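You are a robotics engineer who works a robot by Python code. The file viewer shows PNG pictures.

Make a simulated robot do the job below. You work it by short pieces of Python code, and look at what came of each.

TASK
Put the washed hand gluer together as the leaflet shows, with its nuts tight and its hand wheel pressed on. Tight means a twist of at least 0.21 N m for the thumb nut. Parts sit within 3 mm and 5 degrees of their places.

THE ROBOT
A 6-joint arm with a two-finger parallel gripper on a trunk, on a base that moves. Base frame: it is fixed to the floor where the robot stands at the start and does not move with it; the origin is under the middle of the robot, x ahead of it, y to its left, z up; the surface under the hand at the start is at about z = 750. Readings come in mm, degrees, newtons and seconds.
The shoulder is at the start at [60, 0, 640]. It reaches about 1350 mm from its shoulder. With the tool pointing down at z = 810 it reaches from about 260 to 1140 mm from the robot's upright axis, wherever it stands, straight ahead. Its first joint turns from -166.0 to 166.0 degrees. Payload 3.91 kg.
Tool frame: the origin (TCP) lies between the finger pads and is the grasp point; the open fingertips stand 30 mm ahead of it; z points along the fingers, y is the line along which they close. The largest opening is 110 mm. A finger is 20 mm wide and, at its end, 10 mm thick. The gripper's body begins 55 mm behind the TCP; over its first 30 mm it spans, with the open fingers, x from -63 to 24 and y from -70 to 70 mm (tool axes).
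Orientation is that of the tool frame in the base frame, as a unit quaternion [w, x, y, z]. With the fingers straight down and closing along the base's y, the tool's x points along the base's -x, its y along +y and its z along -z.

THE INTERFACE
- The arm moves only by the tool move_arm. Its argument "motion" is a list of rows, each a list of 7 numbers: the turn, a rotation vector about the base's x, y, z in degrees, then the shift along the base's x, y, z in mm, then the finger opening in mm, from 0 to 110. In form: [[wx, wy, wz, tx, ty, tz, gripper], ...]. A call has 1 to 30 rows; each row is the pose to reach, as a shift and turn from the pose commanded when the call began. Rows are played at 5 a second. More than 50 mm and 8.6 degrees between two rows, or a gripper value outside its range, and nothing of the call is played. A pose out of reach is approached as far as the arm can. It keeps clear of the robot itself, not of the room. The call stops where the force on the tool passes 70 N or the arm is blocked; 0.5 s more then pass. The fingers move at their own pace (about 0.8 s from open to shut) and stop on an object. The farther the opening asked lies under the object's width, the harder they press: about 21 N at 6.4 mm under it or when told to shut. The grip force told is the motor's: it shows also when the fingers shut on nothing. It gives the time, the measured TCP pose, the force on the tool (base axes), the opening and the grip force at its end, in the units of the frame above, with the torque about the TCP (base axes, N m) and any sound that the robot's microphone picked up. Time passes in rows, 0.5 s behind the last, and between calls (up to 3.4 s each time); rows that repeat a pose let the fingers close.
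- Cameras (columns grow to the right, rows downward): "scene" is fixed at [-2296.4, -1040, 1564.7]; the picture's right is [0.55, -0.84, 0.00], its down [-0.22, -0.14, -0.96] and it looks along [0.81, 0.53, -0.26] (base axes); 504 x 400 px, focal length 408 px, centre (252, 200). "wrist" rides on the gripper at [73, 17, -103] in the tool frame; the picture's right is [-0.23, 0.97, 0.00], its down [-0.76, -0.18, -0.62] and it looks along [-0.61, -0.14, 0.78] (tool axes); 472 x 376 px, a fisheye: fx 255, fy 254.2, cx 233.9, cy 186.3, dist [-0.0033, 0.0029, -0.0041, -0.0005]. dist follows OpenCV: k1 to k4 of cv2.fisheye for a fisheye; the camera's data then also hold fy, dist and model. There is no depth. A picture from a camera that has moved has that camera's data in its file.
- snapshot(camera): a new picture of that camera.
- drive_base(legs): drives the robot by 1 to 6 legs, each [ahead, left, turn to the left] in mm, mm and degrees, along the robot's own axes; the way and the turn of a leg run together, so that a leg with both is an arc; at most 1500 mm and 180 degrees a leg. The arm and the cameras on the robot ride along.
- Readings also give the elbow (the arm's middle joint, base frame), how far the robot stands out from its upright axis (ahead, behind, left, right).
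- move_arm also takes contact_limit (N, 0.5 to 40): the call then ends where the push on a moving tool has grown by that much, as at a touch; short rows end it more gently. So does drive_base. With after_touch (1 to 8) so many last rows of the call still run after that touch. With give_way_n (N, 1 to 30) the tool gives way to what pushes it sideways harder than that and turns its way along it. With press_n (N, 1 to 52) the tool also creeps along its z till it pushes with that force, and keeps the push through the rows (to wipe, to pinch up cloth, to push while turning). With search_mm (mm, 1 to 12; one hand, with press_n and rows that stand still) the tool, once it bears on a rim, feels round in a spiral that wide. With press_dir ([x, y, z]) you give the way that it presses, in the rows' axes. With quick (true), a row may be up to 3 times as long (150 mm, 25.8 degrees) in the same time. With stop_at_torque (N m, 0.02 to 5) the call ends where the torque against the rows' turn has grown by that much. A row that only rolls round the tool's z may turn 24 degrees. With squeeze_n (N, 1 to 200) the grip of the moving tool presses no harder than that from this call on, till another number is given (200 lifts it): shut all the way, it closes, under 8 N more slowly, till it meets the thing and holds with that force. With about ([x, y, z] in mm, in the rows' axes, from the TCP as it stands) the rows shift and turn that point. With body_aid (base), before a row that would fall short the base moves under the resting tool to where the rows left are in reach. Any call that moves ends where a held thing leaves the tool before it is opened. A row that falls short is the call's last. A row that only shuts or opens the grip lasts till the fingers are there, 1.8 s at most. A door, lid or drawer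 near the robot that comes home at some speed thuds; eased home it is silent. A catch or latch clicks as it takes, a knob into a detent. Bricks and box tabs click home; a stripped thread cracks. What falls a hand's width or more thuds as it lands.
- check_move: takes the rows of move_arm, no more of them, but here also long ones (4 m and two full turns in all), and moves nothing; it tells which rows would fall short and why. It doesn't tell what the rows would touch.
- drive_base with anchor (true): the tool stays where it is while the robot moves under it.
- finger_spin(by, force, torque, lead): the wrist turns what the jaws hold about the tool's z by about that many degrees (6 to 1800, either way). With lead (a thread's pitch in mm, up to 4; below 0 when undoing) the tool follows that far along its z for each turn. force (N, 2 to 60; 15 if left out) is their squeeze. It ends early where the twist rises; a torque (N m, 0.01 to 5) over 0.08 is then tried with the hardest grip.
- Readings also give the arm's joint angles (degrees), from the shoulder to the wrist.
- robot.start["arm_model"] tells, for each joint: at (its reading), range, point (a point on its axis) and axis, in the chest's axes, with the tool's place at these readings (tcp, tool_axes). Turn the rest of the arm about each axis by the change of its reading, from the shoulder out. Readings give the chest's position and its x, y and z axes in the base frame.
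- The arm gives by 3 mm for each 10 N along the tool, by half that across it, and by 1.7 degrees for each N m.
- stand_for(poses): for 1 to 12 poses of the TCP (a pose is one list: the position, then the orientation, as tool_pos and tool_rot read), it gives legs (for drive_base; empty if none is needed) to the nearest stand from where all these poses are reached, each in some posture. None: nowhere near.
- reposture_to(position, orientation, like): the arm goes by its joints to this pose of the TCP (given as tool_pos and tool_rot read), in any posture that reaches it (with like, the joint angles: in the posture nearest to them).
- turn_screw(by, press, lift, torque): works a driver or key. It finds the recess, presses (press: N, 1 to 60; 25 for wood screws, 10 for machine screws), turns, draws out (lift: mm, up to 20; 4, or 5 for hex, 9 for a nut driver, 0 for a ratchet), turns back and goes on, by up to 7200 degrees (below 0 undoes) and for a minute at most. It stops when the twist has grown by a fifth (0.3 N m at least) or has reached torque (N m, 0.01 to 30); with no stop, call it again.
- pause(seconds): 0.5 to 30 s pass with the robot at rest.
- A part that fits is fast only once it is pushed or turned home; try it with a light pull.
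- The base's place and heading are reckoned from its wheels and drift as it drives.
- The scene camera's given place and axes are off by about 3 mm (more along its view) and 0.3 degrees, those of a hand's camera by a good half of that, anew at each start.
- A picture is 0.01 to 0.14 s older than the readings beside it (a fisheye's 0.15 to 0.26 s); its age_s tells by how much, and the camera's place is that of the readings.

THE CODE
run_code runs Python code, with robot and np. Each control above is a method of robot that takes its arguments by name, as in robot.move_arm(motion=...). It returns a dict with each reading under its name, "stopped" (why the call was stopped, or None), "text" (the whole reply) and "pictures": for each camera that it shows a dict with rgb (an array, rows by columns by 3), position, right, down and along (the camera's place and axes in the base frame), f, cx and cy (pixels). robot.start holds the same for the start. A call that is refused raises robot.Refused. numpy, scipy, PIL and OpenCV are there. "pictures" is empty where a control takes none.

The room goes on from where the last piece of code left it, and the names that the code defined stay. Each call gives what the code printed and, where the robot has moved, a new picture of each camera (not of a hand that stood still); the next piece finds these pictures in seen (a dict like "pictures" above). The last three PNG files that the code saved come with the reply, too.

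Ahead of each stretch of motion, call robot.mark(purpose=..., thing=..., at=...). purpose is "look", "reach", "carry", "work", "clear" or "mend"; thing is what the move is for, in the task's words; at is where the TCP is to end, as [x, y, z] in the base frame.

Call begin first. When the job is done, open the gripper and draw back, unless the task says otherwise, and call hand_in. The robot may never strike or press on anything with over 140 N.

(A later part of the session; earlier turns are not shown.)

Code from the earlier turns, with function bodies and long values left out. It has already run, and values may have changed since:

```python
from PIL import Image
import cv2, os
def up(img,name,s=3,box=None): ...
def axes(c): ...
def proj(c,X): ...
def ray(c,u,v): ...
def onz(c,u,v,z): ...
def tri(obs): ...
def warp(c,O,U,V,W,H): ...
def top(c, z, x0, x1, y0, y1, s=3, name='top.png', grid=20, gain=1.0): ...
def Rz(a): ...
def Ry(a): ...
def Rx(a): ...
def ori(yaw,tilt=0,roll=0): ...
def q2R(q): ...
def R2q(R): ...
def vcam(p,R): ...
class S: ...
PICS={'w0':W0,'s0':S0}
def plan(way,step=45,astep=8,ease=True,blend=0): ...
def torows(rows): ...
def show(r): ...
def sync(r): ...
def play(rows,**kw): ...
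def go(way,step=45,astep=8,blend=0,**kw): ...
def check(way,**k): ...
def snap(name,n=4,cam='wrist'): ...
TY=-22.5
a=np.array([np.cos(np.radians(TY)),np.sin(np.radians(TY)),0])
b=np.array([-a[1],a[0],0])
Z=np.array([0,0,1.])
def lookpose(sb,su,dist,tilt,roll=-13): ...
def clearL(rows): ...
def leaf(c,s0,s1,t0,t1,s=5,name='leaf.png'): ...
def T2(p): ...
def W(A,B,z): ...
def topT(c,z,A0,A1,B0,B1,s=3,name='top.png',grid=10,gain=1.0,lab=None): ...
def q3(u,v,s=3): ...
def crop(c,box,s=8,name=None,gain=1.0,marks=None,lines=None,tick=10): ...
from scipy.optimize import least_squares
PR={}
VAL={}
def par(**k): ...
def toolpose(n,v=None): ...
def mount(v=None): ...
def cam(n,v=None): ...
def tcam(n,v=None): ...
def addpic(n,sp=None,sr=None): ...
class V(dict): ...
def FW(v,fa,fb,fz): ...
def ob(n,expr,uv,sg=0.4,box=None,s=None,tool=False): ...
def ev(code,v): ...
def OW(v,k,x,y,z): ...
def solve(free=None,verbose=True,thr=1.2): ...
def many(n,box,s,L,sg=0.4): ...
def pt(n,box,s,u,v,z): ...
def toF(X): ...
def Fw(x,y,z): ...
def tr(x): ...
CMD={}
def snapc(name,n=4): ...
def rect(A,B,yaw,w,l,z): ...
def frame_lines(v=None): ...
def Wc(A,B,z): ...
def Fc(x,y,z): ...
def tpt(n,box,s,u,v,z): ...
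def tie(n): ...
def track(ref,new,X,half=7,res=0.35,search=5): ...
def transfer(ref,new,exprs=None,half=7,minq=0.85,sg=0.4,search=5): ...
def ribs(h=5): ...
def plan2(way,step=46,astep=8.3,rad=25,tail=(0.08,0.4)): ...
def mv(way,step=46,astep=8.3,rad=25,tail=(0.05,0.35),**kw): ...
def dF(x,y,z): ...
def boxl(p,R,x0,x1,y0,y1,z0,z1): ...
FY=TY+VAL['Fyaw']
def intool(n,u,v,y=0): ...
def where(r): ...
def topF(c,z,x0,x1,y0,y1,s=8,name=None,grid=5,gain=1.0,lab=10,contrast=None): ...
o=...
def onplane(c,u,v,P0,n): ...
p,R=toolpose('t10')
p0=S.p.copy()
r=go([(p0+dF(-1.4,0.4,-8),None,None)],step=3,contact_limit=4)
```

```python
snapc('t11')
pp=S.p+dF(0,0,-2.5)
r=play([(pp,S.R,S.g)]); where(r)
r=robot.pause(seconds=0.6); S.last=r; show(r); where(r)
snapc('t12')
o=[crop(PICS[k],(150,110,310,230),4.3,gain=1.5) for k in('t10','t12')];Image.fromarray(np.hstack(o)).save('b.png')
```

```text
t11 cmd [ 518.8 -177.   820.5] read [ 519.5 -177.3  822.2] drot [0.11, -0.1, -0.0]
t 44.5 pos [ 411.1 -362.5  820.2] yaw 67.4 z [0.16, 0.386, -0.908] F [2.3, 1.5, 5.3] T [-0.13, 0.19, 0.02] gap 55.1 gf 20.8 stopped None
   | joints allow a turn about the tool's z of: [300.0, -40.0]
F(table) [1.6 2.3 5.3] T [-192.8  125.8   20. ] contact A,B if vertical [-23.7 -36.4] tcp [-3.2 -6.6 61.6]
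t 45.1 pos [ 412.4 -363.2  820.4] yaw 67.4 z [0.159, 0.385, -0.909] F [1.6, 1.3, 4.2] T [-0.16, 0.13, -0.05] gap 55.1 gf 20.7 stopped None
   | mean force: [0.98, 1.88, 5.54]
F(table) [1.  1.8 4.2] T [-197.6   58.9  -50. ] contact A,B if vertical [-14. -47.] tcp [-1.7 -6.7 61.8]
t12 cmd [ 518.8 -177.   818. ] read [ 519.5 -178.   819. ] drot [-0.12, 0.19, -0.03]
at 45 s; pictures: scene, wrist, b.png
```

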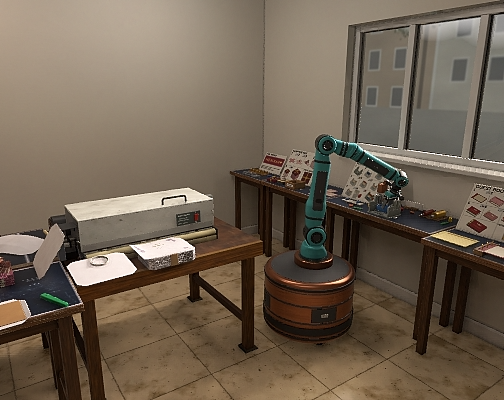

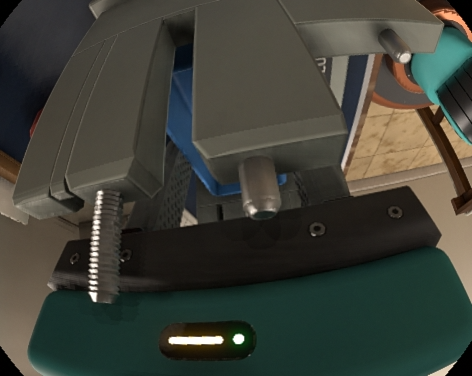

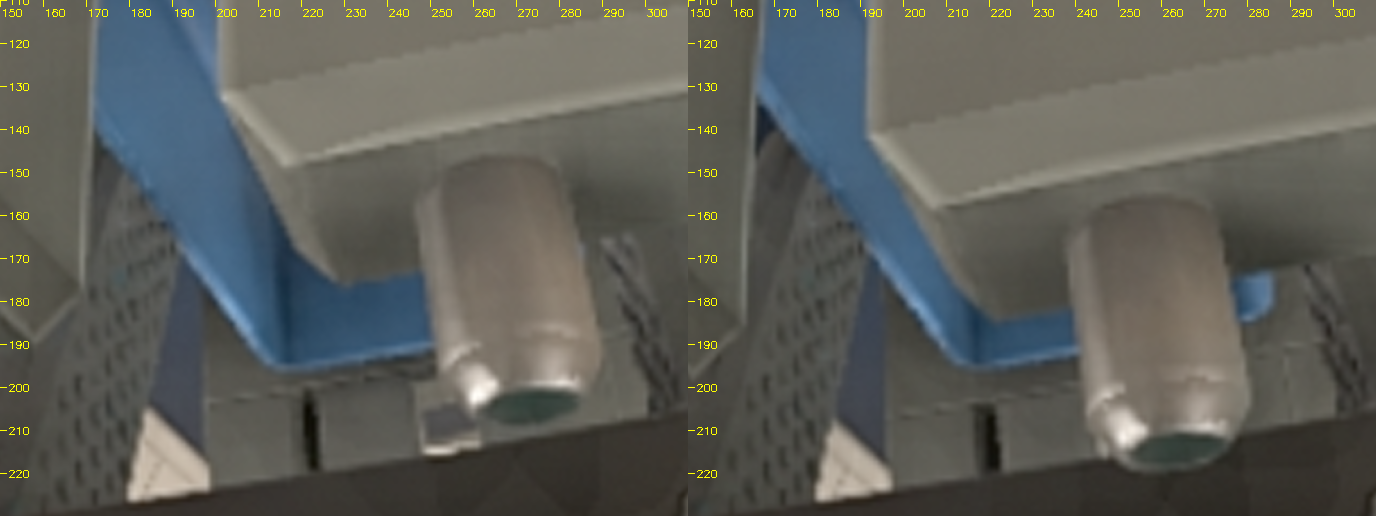

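```python
p0=S.p.copy()
r=play([(p0+dF(0.2,0.8,3.2),S.R,S.g),(p0+dF(0.5,2.2,3.2),S.R,S.g)]); where(r)
r=go([(p0+dF(0.5,2.2,-8),None,None)],step=3,contact_limit=4); where(r)
```

```text
t 46.0 pos [ 412.7 -361.4  821. ] yaw 67.6 z [0.159, 0.388, -0.908] F [0.0, 0.5, -0.8] T [0.0, -0.01, 0.02] gap 55.1 gf 21.6 stopped None
   | joints allow a turn about the tool's z of: [300.0, -40.0]
F(table) [-0.2  0.5 -0.8] T [ 3.8 -9.2 20. ] contact A,B if vertical None tcp [-2.1 -4.9 62.4]
t 47.4 pos [ 413.6 -359.5  816.2] yaw 67.5 z [0.16, 0.387, -0.908] F [0.0, -0.6, -0.5] T [-0.06, -0.01, -0.04] gap 55.1 gf 21.0 stopped stopped in row 4: the force on the tool changed by as much as was asked; the commanded pose now lies on the row's line, as far along as the tool got
   | joints allow a turn about the tool's z of: [300.0, -40.0]
   | stopped in row 4: the force on the tool changed by as much as was asked; the commanded pose now lies on the row's line, as far along as the tool got
F(table) [ 0.2 -0.6 -0.5] T [-51.6 -32.2 -40. ] contact A,B if vertical None tcp [-2.  -2.8 57.6]
at 47 s; pictures: scene, wrist
```

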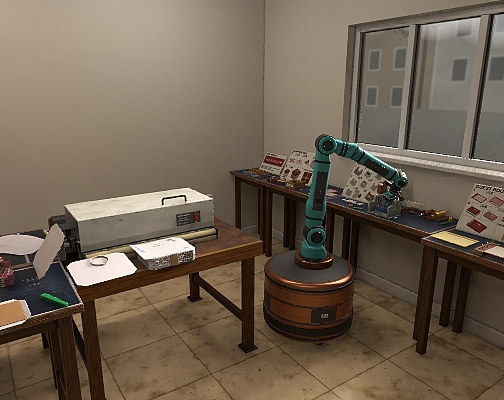

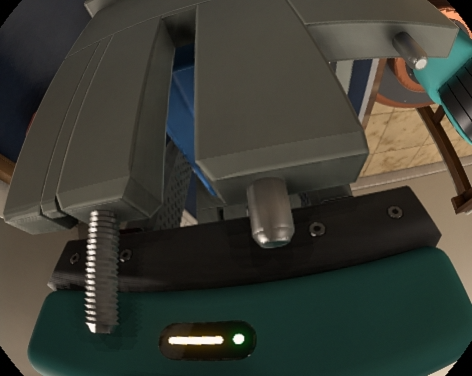

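```python
snapc('t13')
crop(cam('w0'),(25,25,260,160),6,'a.png',gain=1.4)
o=[crop(cam('t1'),(0,110,130,250),5,gain=1.6),crop(cam('t7'),(0,100,130,240),5,gain=1.6)];Image.fromarray(np.hstack(o)).save('b.png')
crop(PICS['s1'],(400,130,504,230),9,'c.png',gain=1.4);
```

```text
t13 cmd [ 519.7 -173.9  816.2] read [ 520.2 -174.9  817.1] drot [-0.05, -0.05, -0.02]
at 47 s; pictures: a.png, b.png, c.png
```

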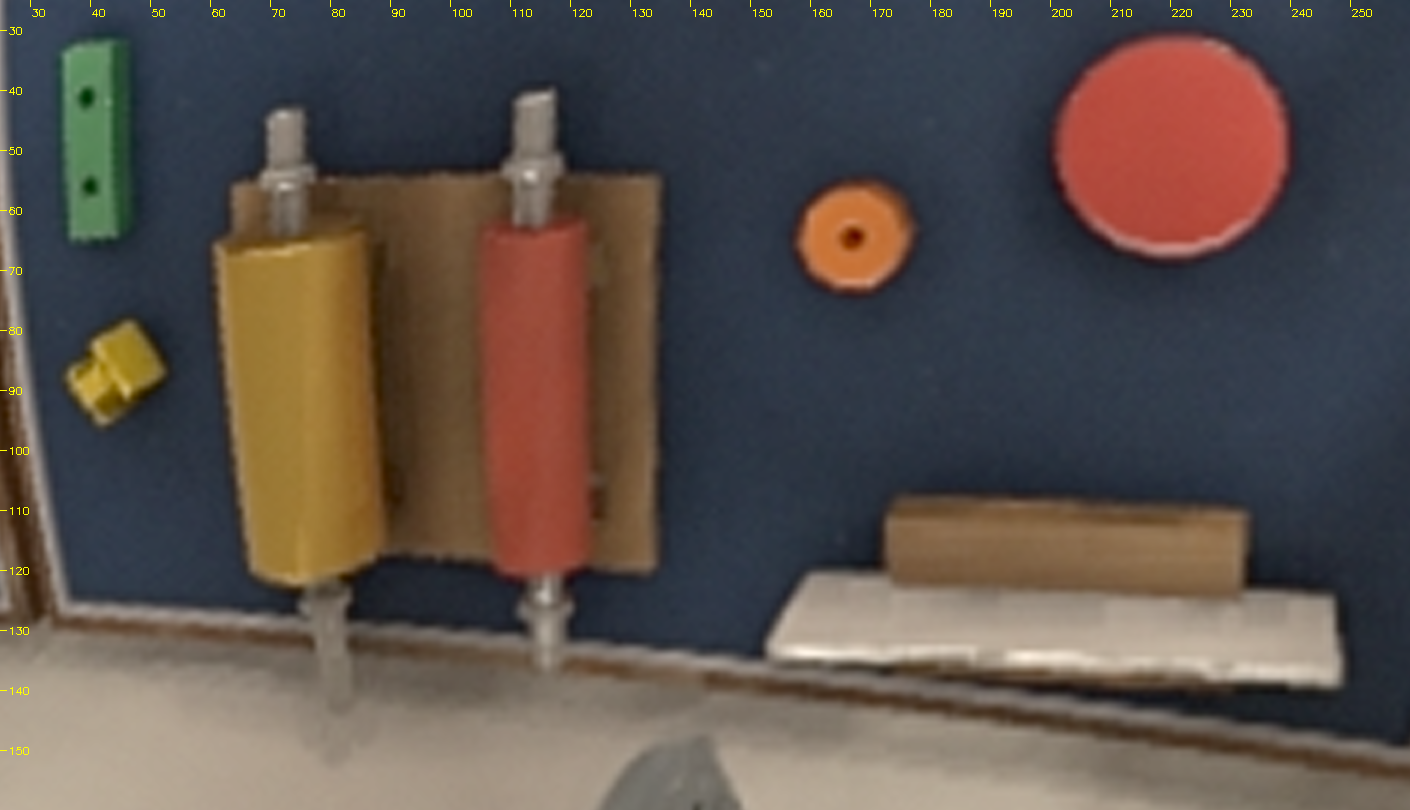

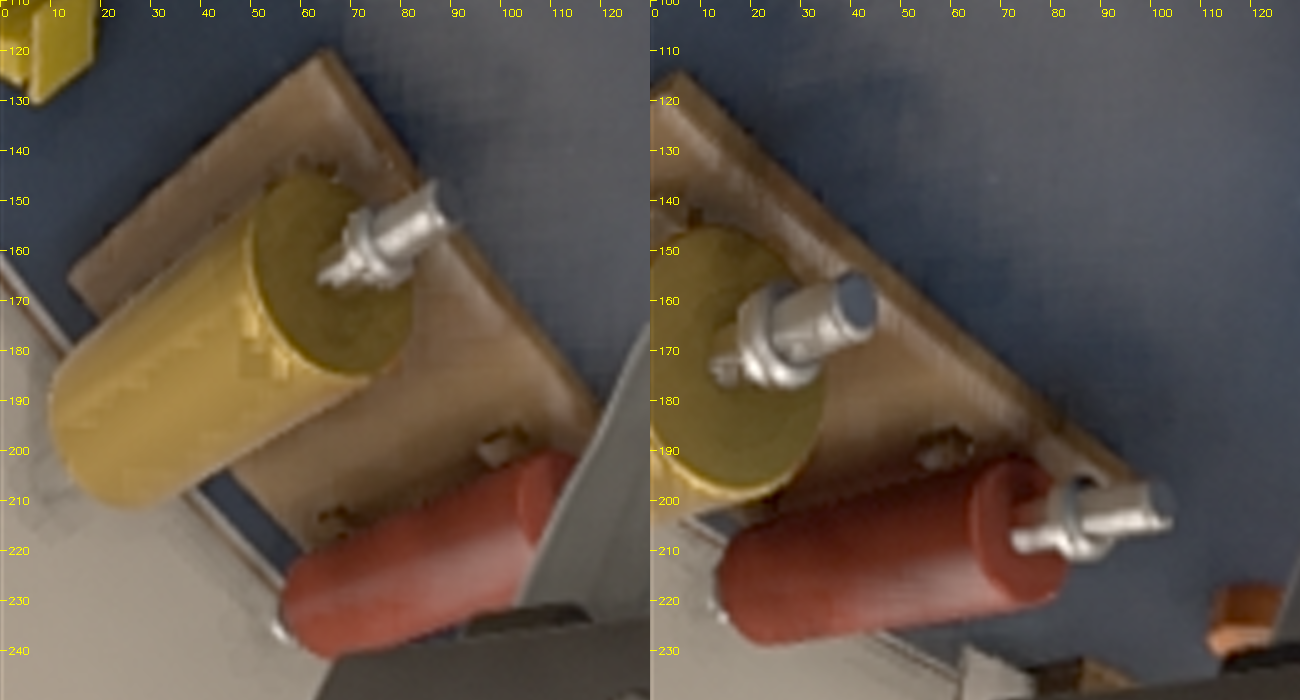

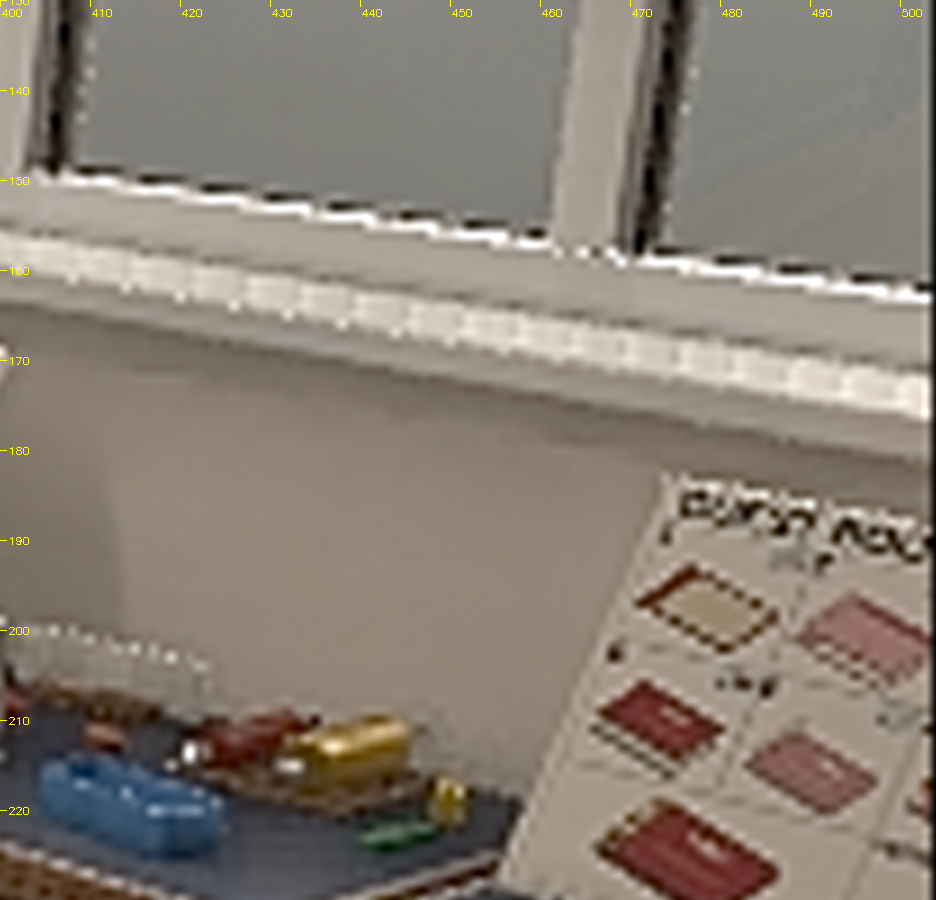

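```python
def TR(*o):
    X,res=tri([(cam(n),bx[0]+u/s,bx[1]+v/s) for n,bx,s,u,v in o]); return T2(X),res
w=('w0',(25,25),6)
Yn=TR(('t7',(0,100),5,202,302),('t1',(0,110),5,440,206),(*w,285,114));print('yellow near end',Yn)
Rn=TR(('t7',(0,100),5,508,505),(*w,536,97));print('red near end',Rn)
for nm,u,v,z in [('Ycol',287,179,Yn[0][2]),('Ycol2',323,600,Yn[0][2]),('Yfar',335,705,Yn[0][2]),('YL',228,400,Yn[0][2]),('YR',378,400,Yn[0][2]),('Rcol',533,168,Rn[0][2]),('Rcol2',546,607,Rn[0][2]),('Rfar',549,664,Rn[0][2]),('RL',483,400,Rn[0][2]),('RR',589,400,Rn[0][2]),('tableback',700,680,750),('bladeTR',768,655,807),('bladeTL',1342,683,807),('bladeBR',808,574,753),('bladeBL',1336,596,753)]: print(nm,pt(*w,u,v,z))
def lineB(obs):
    M=[];y=[]
    for c,u,v in obs:
        d=T2(ray(c,u,v)); o=T2(c['position']); n=np.array([-d[2],d[0]]); n/=np.linalg.norm(n); M.append(n); y.append(n@o[[0,2]])
    return np.linalg.lstsq(np.array(M),np.array(y),rcond=None)[0]
print('sill top front',lineB([(PICS['s1'],450+2.4,168.3-.7),(cam('w0'),20,283)]),lineB([(PICS['s1'],450+2.4,168.3-.7),(cam('w0'),20,270)]))
d=T2(ray(PICS['s1'],452.4,172)); o=T2(PICS['s1']['position']); print([o+d*(A-o[0])/d[0] for A in(780,820,860)])
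up(PICS['l1']['rgb'],'a.png',3)
```

```text
yellow near end (array([ 637.8, -431.5,  778. ]), [array([-1.3, -0.3]), array([0.8, 0.5]), array([ 0. , -0.2])])
red near end (array([ 636.5, -355.4,  772.7]), [array([-0.5,  0.1]), array([ 0.2, -0.2])])
Ycol [ 656.8 -431.5  778. ]
Ycol2 [ 788.3 -432.1  778. ]
Yfar [ 825.9 -433.8  778. ]
YL [ 723.2 -458.7  778. ]
YR [ 722.6 -404.5  778. ]
Rcol [ 656.4 -356.2  772.7]
Rcol2 [ 787.7 -356.   772.7]
Rfar [ 807.1 -356.5  772.7]
RL [ 723.5 -372.6  772.7]
RR [ 722.  -339.5  772.7]
tableback [ 820.4 -314.7  750. ]
bladeTR [ 777.7 -276.6  807. ]
bladeTL [ 764.2 -125.8  807. ]
bladeBR [ 778.6 -279.2  753. ]
bladeBL [ 763.7 -124.8  753. ]
sill top front [ 858.1 1060.7] [ 780.4 1075.9]
[array([ 780. , -439.2, 1048. ]), array([ 820. , -416.8, 1039.7]), array([ 860. , -394.5, 1031.5])]
at 47 s; pictures: a.png
```

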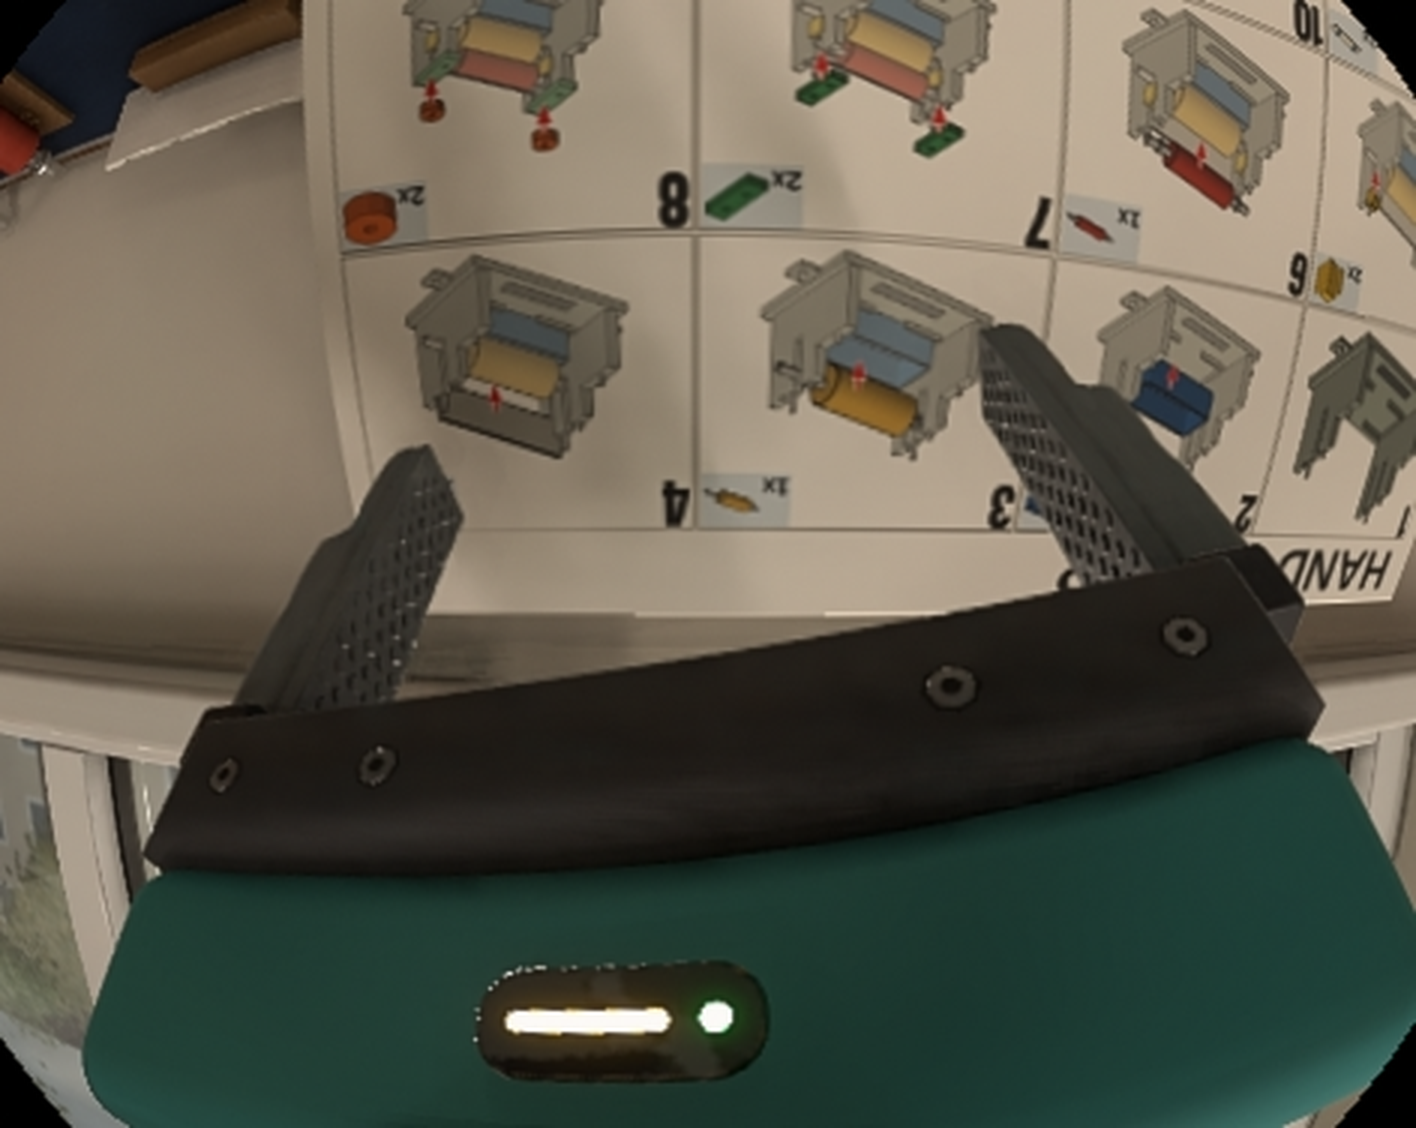

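```python
print('sill top front',lineB([(PICS['s1'],452.4,167.6),(cam('l1'),33,251.5)]),'bottom front',lineB([(PICS['s1'],452.4,171.3),(cam('l1'),33,233)]))
robot.mark(purpose='clear',thing='glue tray',at=Fw(-1,-5,165).tolist())
go([(None,None,68)])
mv([(Fw(-1,-5,165),ori(FY+85,15),68)],tail=(0.3,))
snapc('t14'); PR['t14_z']=(0,5.)
crop(cam('t14'),(60,0,400,235),4,'a.png',gain=1.2,lines=ribs(6));
```

```text
sill top front [ 761.  1079.7] bottom front [ 761.5 1056.2]
t 48.0 pos [ 413.7 -360.7  816.3] yaw 67.4 z [0.16, 0.386, -0.908] F [-0.6, 0.0, -0.5] T [0.03, -0.03, 0.03] gap 67.9 gf 0.1 stopped None
   | mean force: [-0.08, -0.34, -0.42]
   | joints allow a turn about the tool's z of: [300.0, -40.0]
t 49.3 pos [ 414.1 -363.3  922.6] yaw 62.2 z [0.122, 0.231, -0.965] F [0.8, 0.4, -0.3] T [0.01, -0.01, -0.01] gap 67.9 gf 0.0 stopped None
   | joints allow a turn about the tool's z of: [290.0, -50.0]
t14 cmd [ 520.7 -176.   923.6] read [ 520.9 -178.   922.5] drot [0.39, -0.2, -0.07]
at 49 s; pictures: scene, wrist, a.png
```

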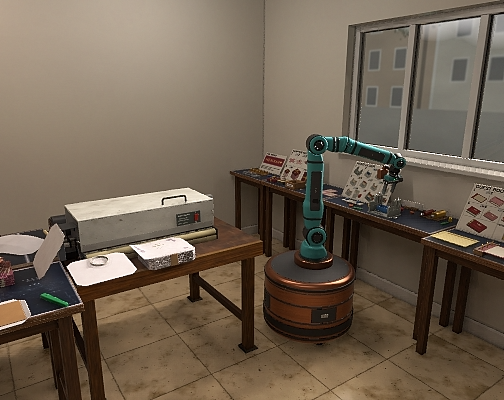

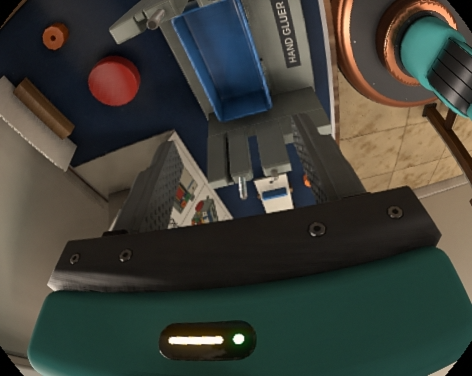

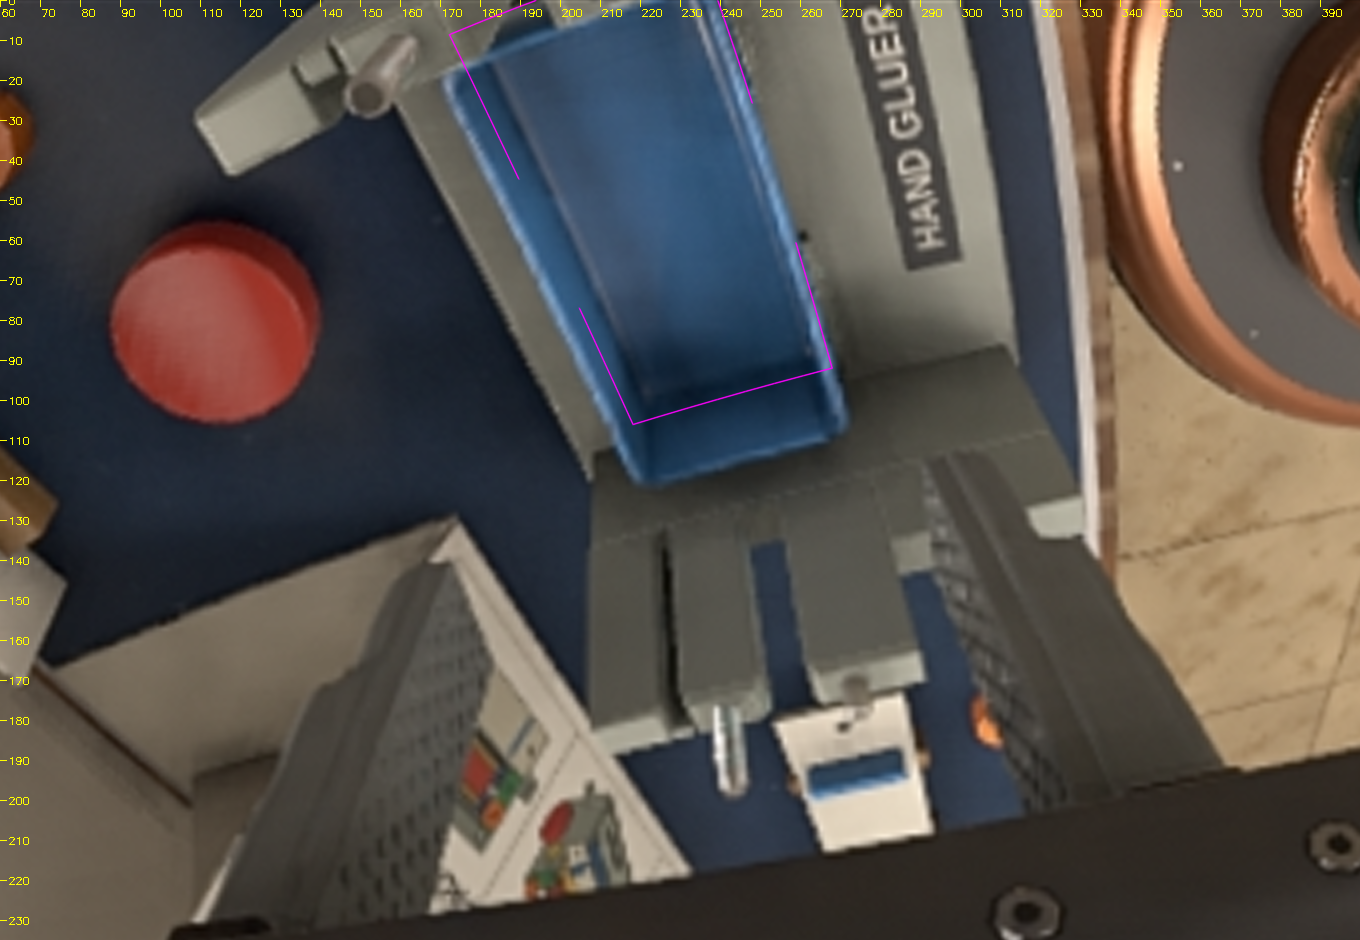

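```python
print('wall',[T2(onz(cam('l1'),33,v,1056)) for v in(218,220,222)])
RY=ori(TY-0.3,20)
robot.mark(purpose='reach',thing='yellow glue roller',at=W(715.5,-431.7,797).tolist())
r=mv([(W(570,-320,920),ori(TY+35,18),64),(W(660,-425,870),RY,62),(W(700,-431.7,842),RY,62)],tail=(0.03,0.25))
snapc('y1')
def cyl(P0,P1,rad,c):
    P0=np.asarray(P0);P1=np.asarray(P1); ax=(P1-P0)/np.linalg.norm(P1-P0); e1=np.cross(ax,Z+1e-3*a); e1/=np.linalg.norm(e1); e2=np.cross(ax,e1)
    L=[[P+rad*(e1*np.cos(t)+e2*np.sin(t)) for t in np.linspace(0,2*np.pi,25)] for P in(P0,P1)]
    d=c['position']-P0; d-=ax*(d@ax); D=np.linalg.norm(d); d/=D; n=np.cross(ax,d); ca=rad/D
    for s in(1,-1): o=rad*(d*ca+s*n*np.sqrt(1-ca*ca)); L.append([P0+o,P1+o])
    return L
c=cam('y1')
crop(c,(100,0,400,235),4.5,'a.png',gain=1.2,lines=cyl(W(672,-431.7,778),W(773,-431.7,778),20,c)+cyl(W(637.8,-431.7,778),W(657,-431.7,778),5,c));
```

```text
wall [array([ 886.7, -345.2, 1056. ]), array([ 862.8, -321.1, 1056. ]), array([ 841.9, -300. , 1056. ])]
t 52.5 pos [ 479.7 -667.7  841.8] yaw -23.0 z [0.314, -0.134, -0.94] F [0.9, -0.3, 0.2] T [0.03, 0.01, 0.01] gap 62.1 gf 0.0 stopped None
   | joints allow a turn about the tool's z of: [210.0, -120.0]
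y1 cmd [ 700.  -431.7  842. ] read [ 700.9 -432.7  841.9] drot [-0.1, -0.07, -0.27]
at 52 s; pictures: scene, wrist, a.png
```

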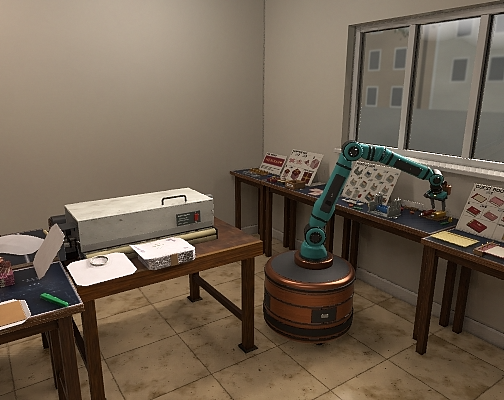

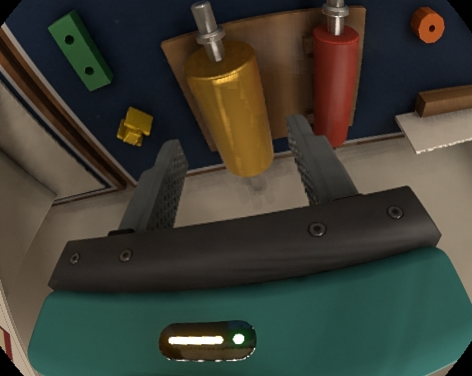

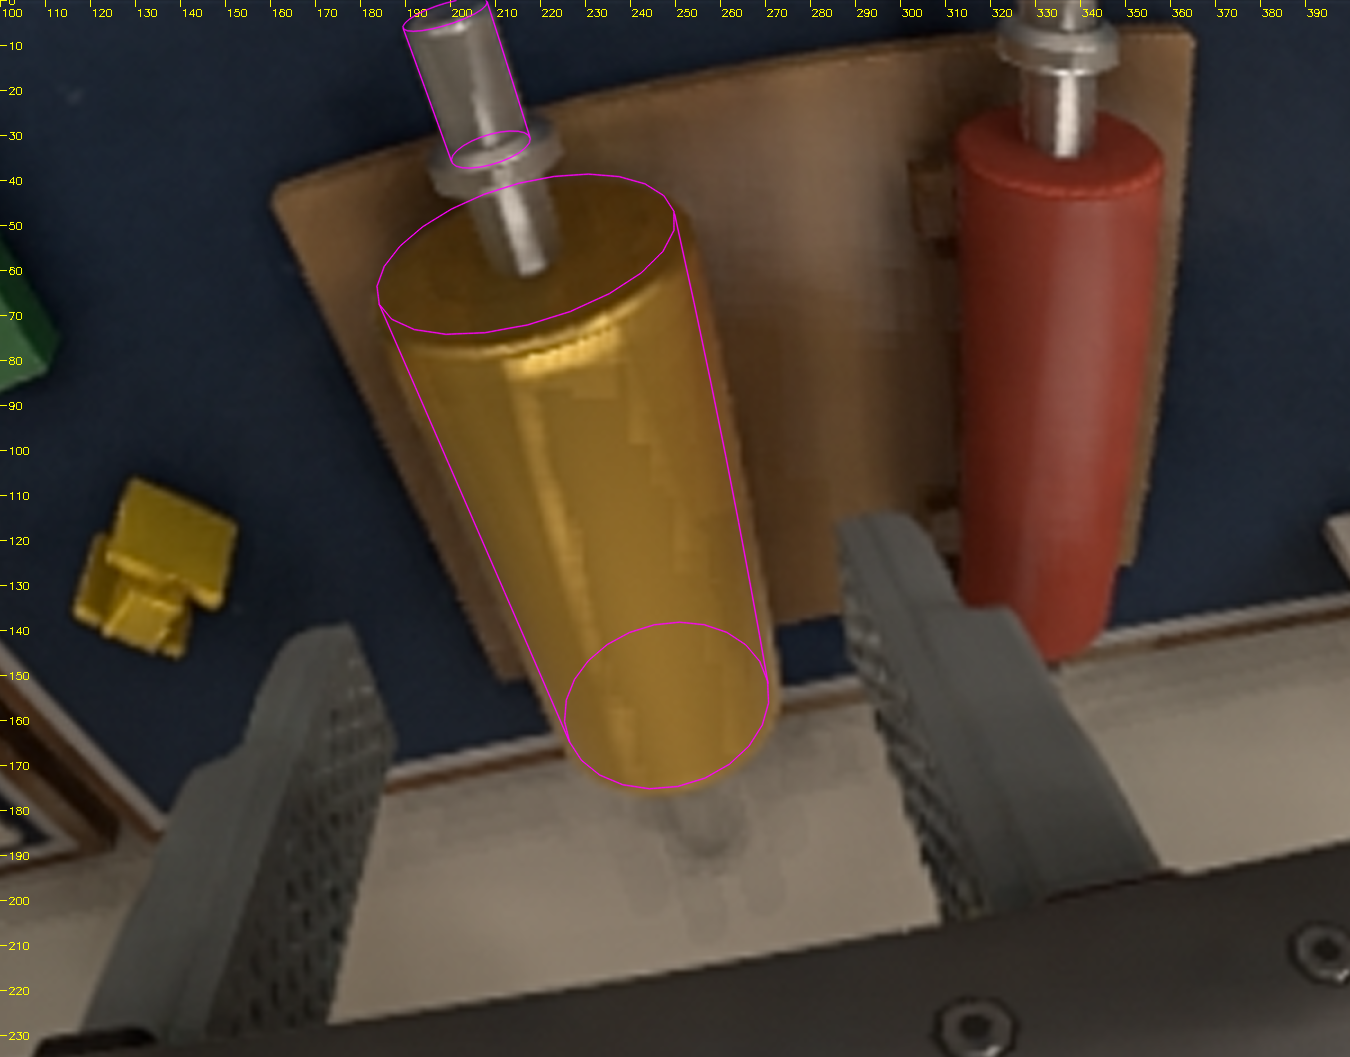

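```python
RY=ori(TY-0.3,16)
r=mv([(W(715.5,-431.3,800.6),RY,60)],tail=(0.3,))
assert abs(r['ft_force'][2])<4
r=go([(None,None,30)])
snapc('y2')
c=cam('y2')
crop(c,(100,0,400,235),4.5,'a.png',gain=1.2,lines=cyl(W(672.5,-431.5,778),W(772.5,-431.5,778),21.5,c)+cyl(W(637.8,-431.5,778),W(655.5,-431.5,778),5,c));
```

```text
t 53.6 pos [ 495.7 -673.7  798.2] yaw -22.9 z [0.259, -0.107, -0.96] F [-0.4, 1.2, -0.9] T [-0.01, -0.03, -0.01] gap 60.2 gf 0.0 stopped None
   | joints allow a turn about the tool's z of: [210.0, -130.0]
t 54.1 pos [ 495.9 -673.6  798.2] yaw -22.9 z [0.259, -0.107, -0.96] F [-1.8, 0.4, 0.2] T [0.02, -0.01, 0.02] gap 43.7 gf 21.0 stopped None
   | mean force: [-0.7, 0.09, 0.09]
   | joints allow a turn about the tool's z of: [210.0, -130.0]
y2 cmd [ 715.5 -431.3  800.6] read [ 715.2 -432.8  800.6] drot [0.04, -0.21, -0.09]
at 54 s; pictures: scene, wrist, a.png
```

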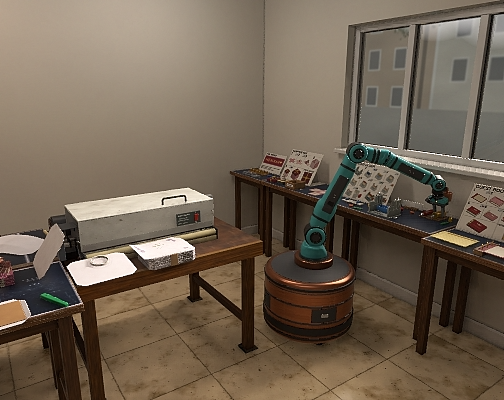

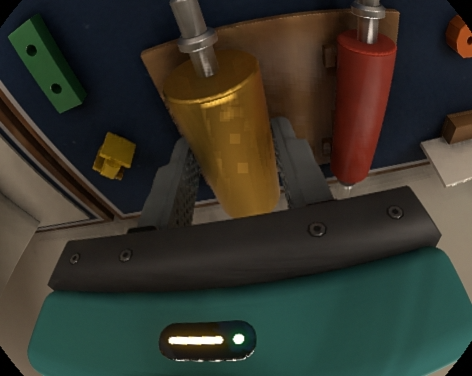

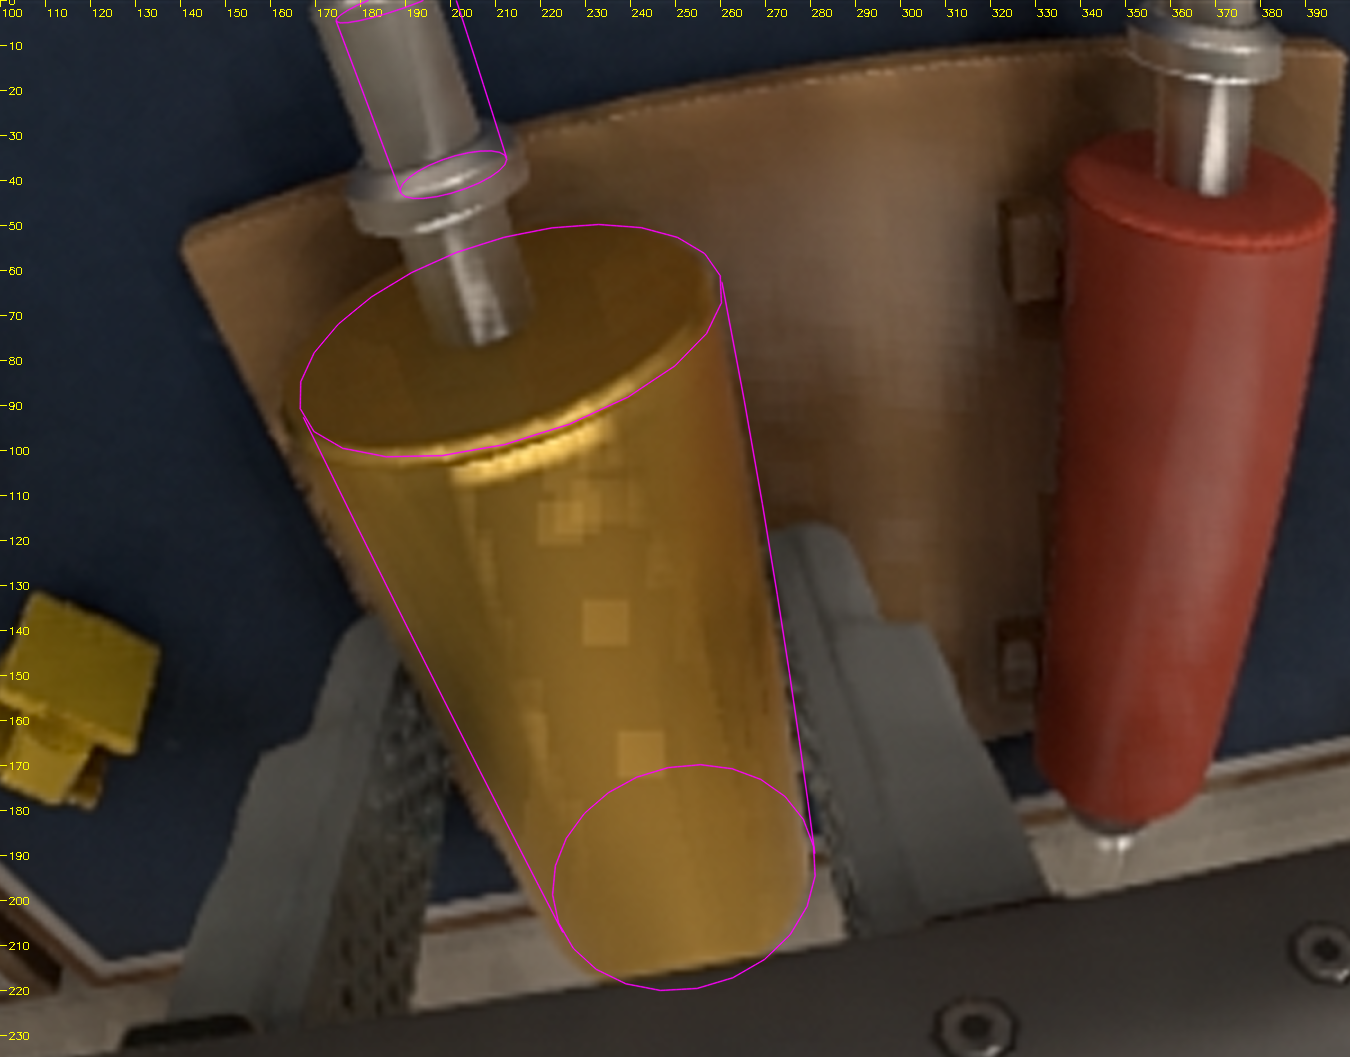

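```python
FY=TY+VAL['Fyaw']
RYP=ori(FY-90,16)
robot.mark(purpose='carry',thing='yellow glue roller',at=Fw(-.7,6.5,72).tolist())
r=mv([(W(705,-431,865),RY,None),(W(600,-390,935),ori(TY-50,16),None),(Fw(-.7,0,192),RYP,None),(Fw(-.7,6.5,136),RYP,None)],tail=(0.03,0.25))
r=robot.pause(seconds=0.5); S.last=r; show(r)
snapc('y3')
crop(cam('y3'),(60,0,420,235),3.8,'a.png',gain=1.2,lines=frame_lines());
```

```text
t 57.7 pos [ 417.5 -354.   894.1] yaw -112.8 z [-0.104, -0.259, -0.96] F [-0.6, 0.0, -4.2] T [0.03, -0.04, 0.0] gap 43.7 gf 20.3 stopped None
   | joints allow a turn about the tool's z of: [90.0, -250.0]
t 58.2 pos [ 417.4 -353.9  894.2] yaw -112.8 z [-0.105, -0.257, -0.961] F [0.2, -0.2, -4.8] T [0.02, -0.02, 0.01] gap 43.7 gf 21.0 stopped None
   | mean force: [-0.25, -0.21, -4.57]
y3 cmd [ 521.  -164.5  894.6] read [ 520.  -167.1  894.9] drot [-0.23, -0.05, -0.09]
at 58 s; pictures: scene, wrist, a.png
```

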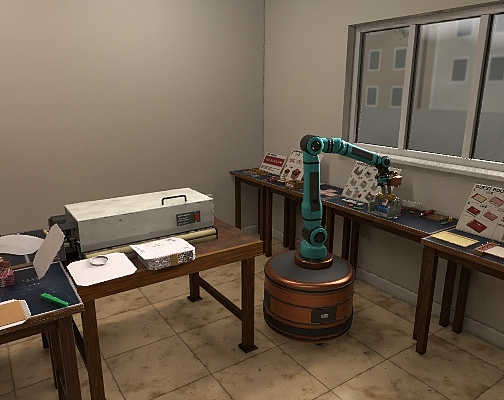

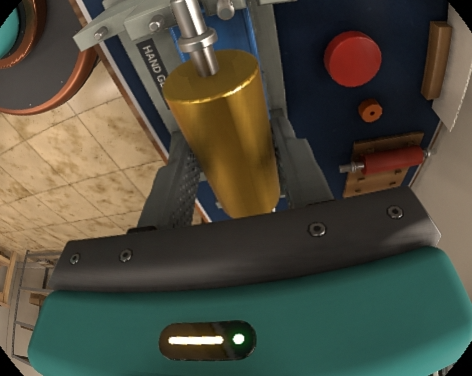

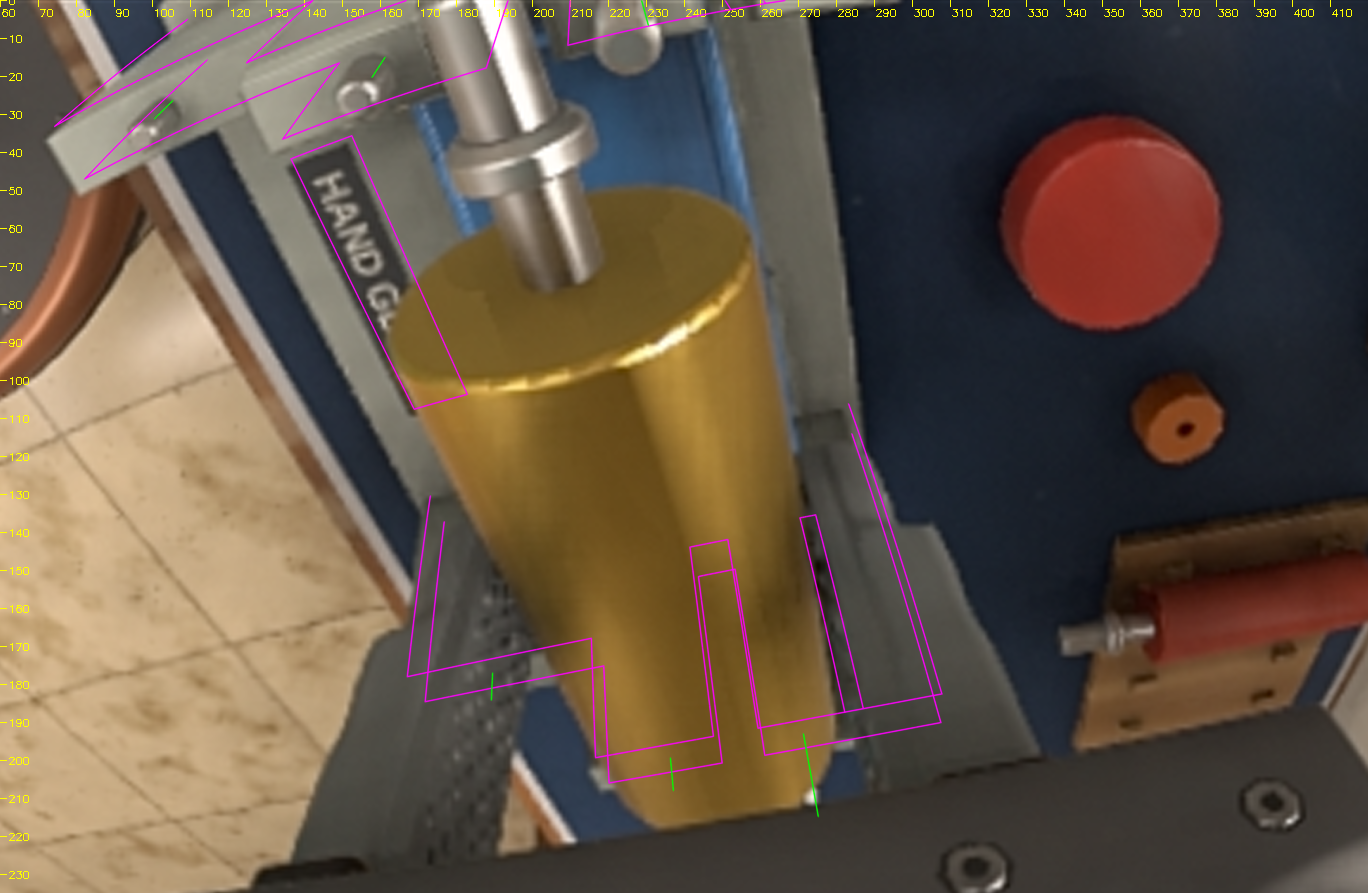

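```python
for k in 'xyz': PR['y3_'+k]=(0,1.2)
many('y3',(60,0),3.8,[('F(p3,bp,h2+hs)',630,46),('F(p2,bp,h2+hp)',357,96),('F(p1,bp,h1+hp)',150,127),('F(la1,lb,0)',352,141),('F(la0,lb,0)',289,167),('F(ca0,bo,h1)',47,140),('F(ca0,bi,h1)',80,194),('W(n2A,n2B,nz)',1186,428)],.5)
many('y3',(60,0),3.8,[('F(ca1,bi,h2)',274,152),('F(ca1,bo,h2)',241,94)],1.2)
transfer('t1','y1',['W(g2aA,g2aB,gz)','W(g2bA,g2bB,gz)'],half=6)
transfer('t1','y2',['W(g2aA,g2aB,gz)','W(g2bA,g2bB,gz)'],half=6)
transfer('t6','y1',['W(n2A,n2B,nz)'],half=6,minq=.8)
solve()
def rep(n):
    p,R=toolpose(n); print(n,'tcp in frame',toF(T2(p)), 'yaw %.2f'%(np.degrees(np.arctan2(-R[0,1],R[1,1]))-TY-VAL['Fyaw']),'z*100',T2(R[:,2])*100,'true-cmd',T2(p-CMD[n][0]))
rep('y3')
def rollerfit(n,box,s,sil,rad,x0):
    """sil: list of (u,v,radius) silhouette points; axis in the tool's y=y0+ky*x plane"""
    c=tcam(n)
    def f(x):
        P0=np.array([0,x[0],x[1]]); d=np.array([np.cos(np.radians(x[2])),np.sin(np.radians(x[3])),-np.sin(np.radians(x[2]))]); d/=np.linalg.norm(d); o=[]
        for u,v,rr in sil:
            q=ray(c,box[0]+u/s,box[1]+v/s); nn=np.cross(q,d); nn/=np.linalg.norm(nn); o.append(abs((P0-c['position'])@nn)-rr)
        return o+[(x[2]-x0[2])*.3,(x[1]-x0[1])*.2]
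    r=least_squares(f,x0); return r.x,np.round(r.fun,2)
print(rollerfit('y3',(60,0),3.8,[(425,425,22),(490,545,22),(560,670,22),(610,770,22),(762,300,22),(790,430,22),(815,580,22),(832,700,22),(430,30,5),(462,120,5),(524,10,5),(549,100,5),(503,215,5),(590,195,5)],22,[0,23.5,16,0]))
crop(cam('y3'),(140,0,290,110),9,'a.png',gain=1.2,lines=frame_lines());
```

```text
W(g2aA,g2aB,gz) [69.1 39.4] 0.96 [1.4 0. ] True
W(g2bA,g2bB,gz) [88.8 70.6] 0.95 [ 1.8 -0. ] True
W(g2aA,g2aB,gz) [31.2 50. ] 0.95 [-1.6 -0.9] True
W(g2bA,g2bB,gz) [55.9 88.3] 0.94 [-1.1 -0.9] True
W(n2A,n2B,nz) [431.5  28. ] 0.98 [1.9 0.1] True
rms 0.43
mx=-2.84(0.4), my=-0.99(0.3), mz=0.18(0.7), mrx=-0.10(0.1), mry=-0.13(0.1), mrz=-0.06(0.1), FA=521.32(0.6), FB=-171.71(0.5), Fz=759.96(1.0), Fyaw=-0.10(0.1), zt=750.35(1.4), la0=-70.46(0.4), la1=-54.86(0.4), lb=39.68(0.2), ca0=-78.45(0.4), ca1=-30.71(0.3), ca2=44.23(0.4), bi=70.56(0.3), bo=81.73(0.3), h1=67.67(0.4), h2=101.40(0.5), sw=4.80(0.2), g0=23.48(0.6), g1=27.27(0.6), p1=-57.43(0.4), p2=-15.41(0.3), p3=13.75(0.4), bp=75.83(0.3), hp=8.31(0.2), hs=20.67(0.3), hsl=44.54(0.5), hg=41.78(0.7), pRA=521.84(1.0), pRB=47.72(1.3), pLA=523.41(1.3), pLB=200.53(2.2), pz=766.60(1.8), g1aA=452.65(0.9), g1aB=-3.22(1.0), g1bA=444.66(1.0), g1bB=24.24(1.1), g2aA=628.80(0.7), g2aB=-520.83(1.1), g2bA=657.59(0.8), g2bB=-521.81(1.1), gz=760.71(1.4), n1A=455.80(1.1), n1B=80.53(1.2), nz=762.10(0.9), lfA=617.12(0.9), lfB=-88.36(0.8), lfz=754.71(1.5), fo=56.02(0.3), fw=9.80(0.2), ft=30.17(0.7), d1A=517.62(0.8), d1B=-305.45(0.8), d2A=470.47(0.8), d2B=-46.31(0.9), lugb=111.61(0.8), luga0=-42.85(0.7), luga1=-18.29(0.8), lugz=-7.12(1.9), n2A=674.12(0.6), n2B=-269.43(0.5)
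f1 [np.float64(0.44), np.float64(1.39), np.float64(-1.15), np.float64(-0.43), np.float64(-1.02), np.float64(0.4)]; f2 [np.float64(0.95), np.float64(-2.1), np.float64(-1.84), np.float64(0.03), np.float64(-0.05), np.float64(0.01)]; f3 [np.float64(2.0), np.float64(1.54), np.float64(-2.1), np.float64(0.1), np.float64(-0.25), np.float64(0.17)]; t1 [np.float64(1.0), np.float64(0.01), np.float64(-1.21), np.float64(-0.19), np.float64(-0.21), np.float64(0.05)]; t5 [np.float64(-0.76), np.float64(-0.47), np.float64(6.51), np.float64(-0.13), np.float64(0.12), np.float64(-0.18)]; t6 [np.float64(-0.92), np.float64(-0.46), np.float64(0.27), np.float64(-0.05), np.float64(-0.04), np.float64(-0.17)]; t8 [np.float64(-0.05), np.float64(-0.0), np.float64(-0.12), np.float64(-0.01), np.float64(0.03), np.float64(0.0)]; t9 [np.float64(0.75), np.float64(0.38), np.float64(2.28), np.float64(0.11), np.float64(0.08), np.float64(0.11)]; w0 [np.float64(-0.13), np.float64(0.15), np.float64(-0.02), np.float64(-0.04), np.float64(0.07), np.float64(0.09)]; y1 [np.float64(-1.2), np.float64(0.23), np.float64(-0.03), np.float64(0.02), np.float64(0.08), np.float64(-0.01)]; y2 [np.float64(1.19), np.float64(-0.23), np.float64(-0.01), np.float64(-0.01), np.float64(-0.04), np.float64(0.08)]; y3 [np.float64(0.85), np.float64(-0.32), np.float64(-0.33), np.float64(-0.02), np.float64(0.08), np.float64(-0.16)]; 
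  big y3 F(p1,bp,h1+hp) [-0.3  1.4]
  big y3 F(ca1,bo,h2) [-1.4 -3.6]
y3 tcp in frame [ -0.4   4.7 134.6] yaw -90.29 z*100 [ -0.1 -28.  -96. ] true-cmd [-0.1 -2.5 -0.1]
(array([ 0. , 24.5, 16.2, -0.5]), array([ 0.6,  0.2, -0.4,  0. , -0.3,  0.1,  0.1, -0.1, -0.3, -0.1, -0.1, -0.6, -0.6,  0.4,  0.1,  0.2]))
at 58 s; pictures: a.png
```

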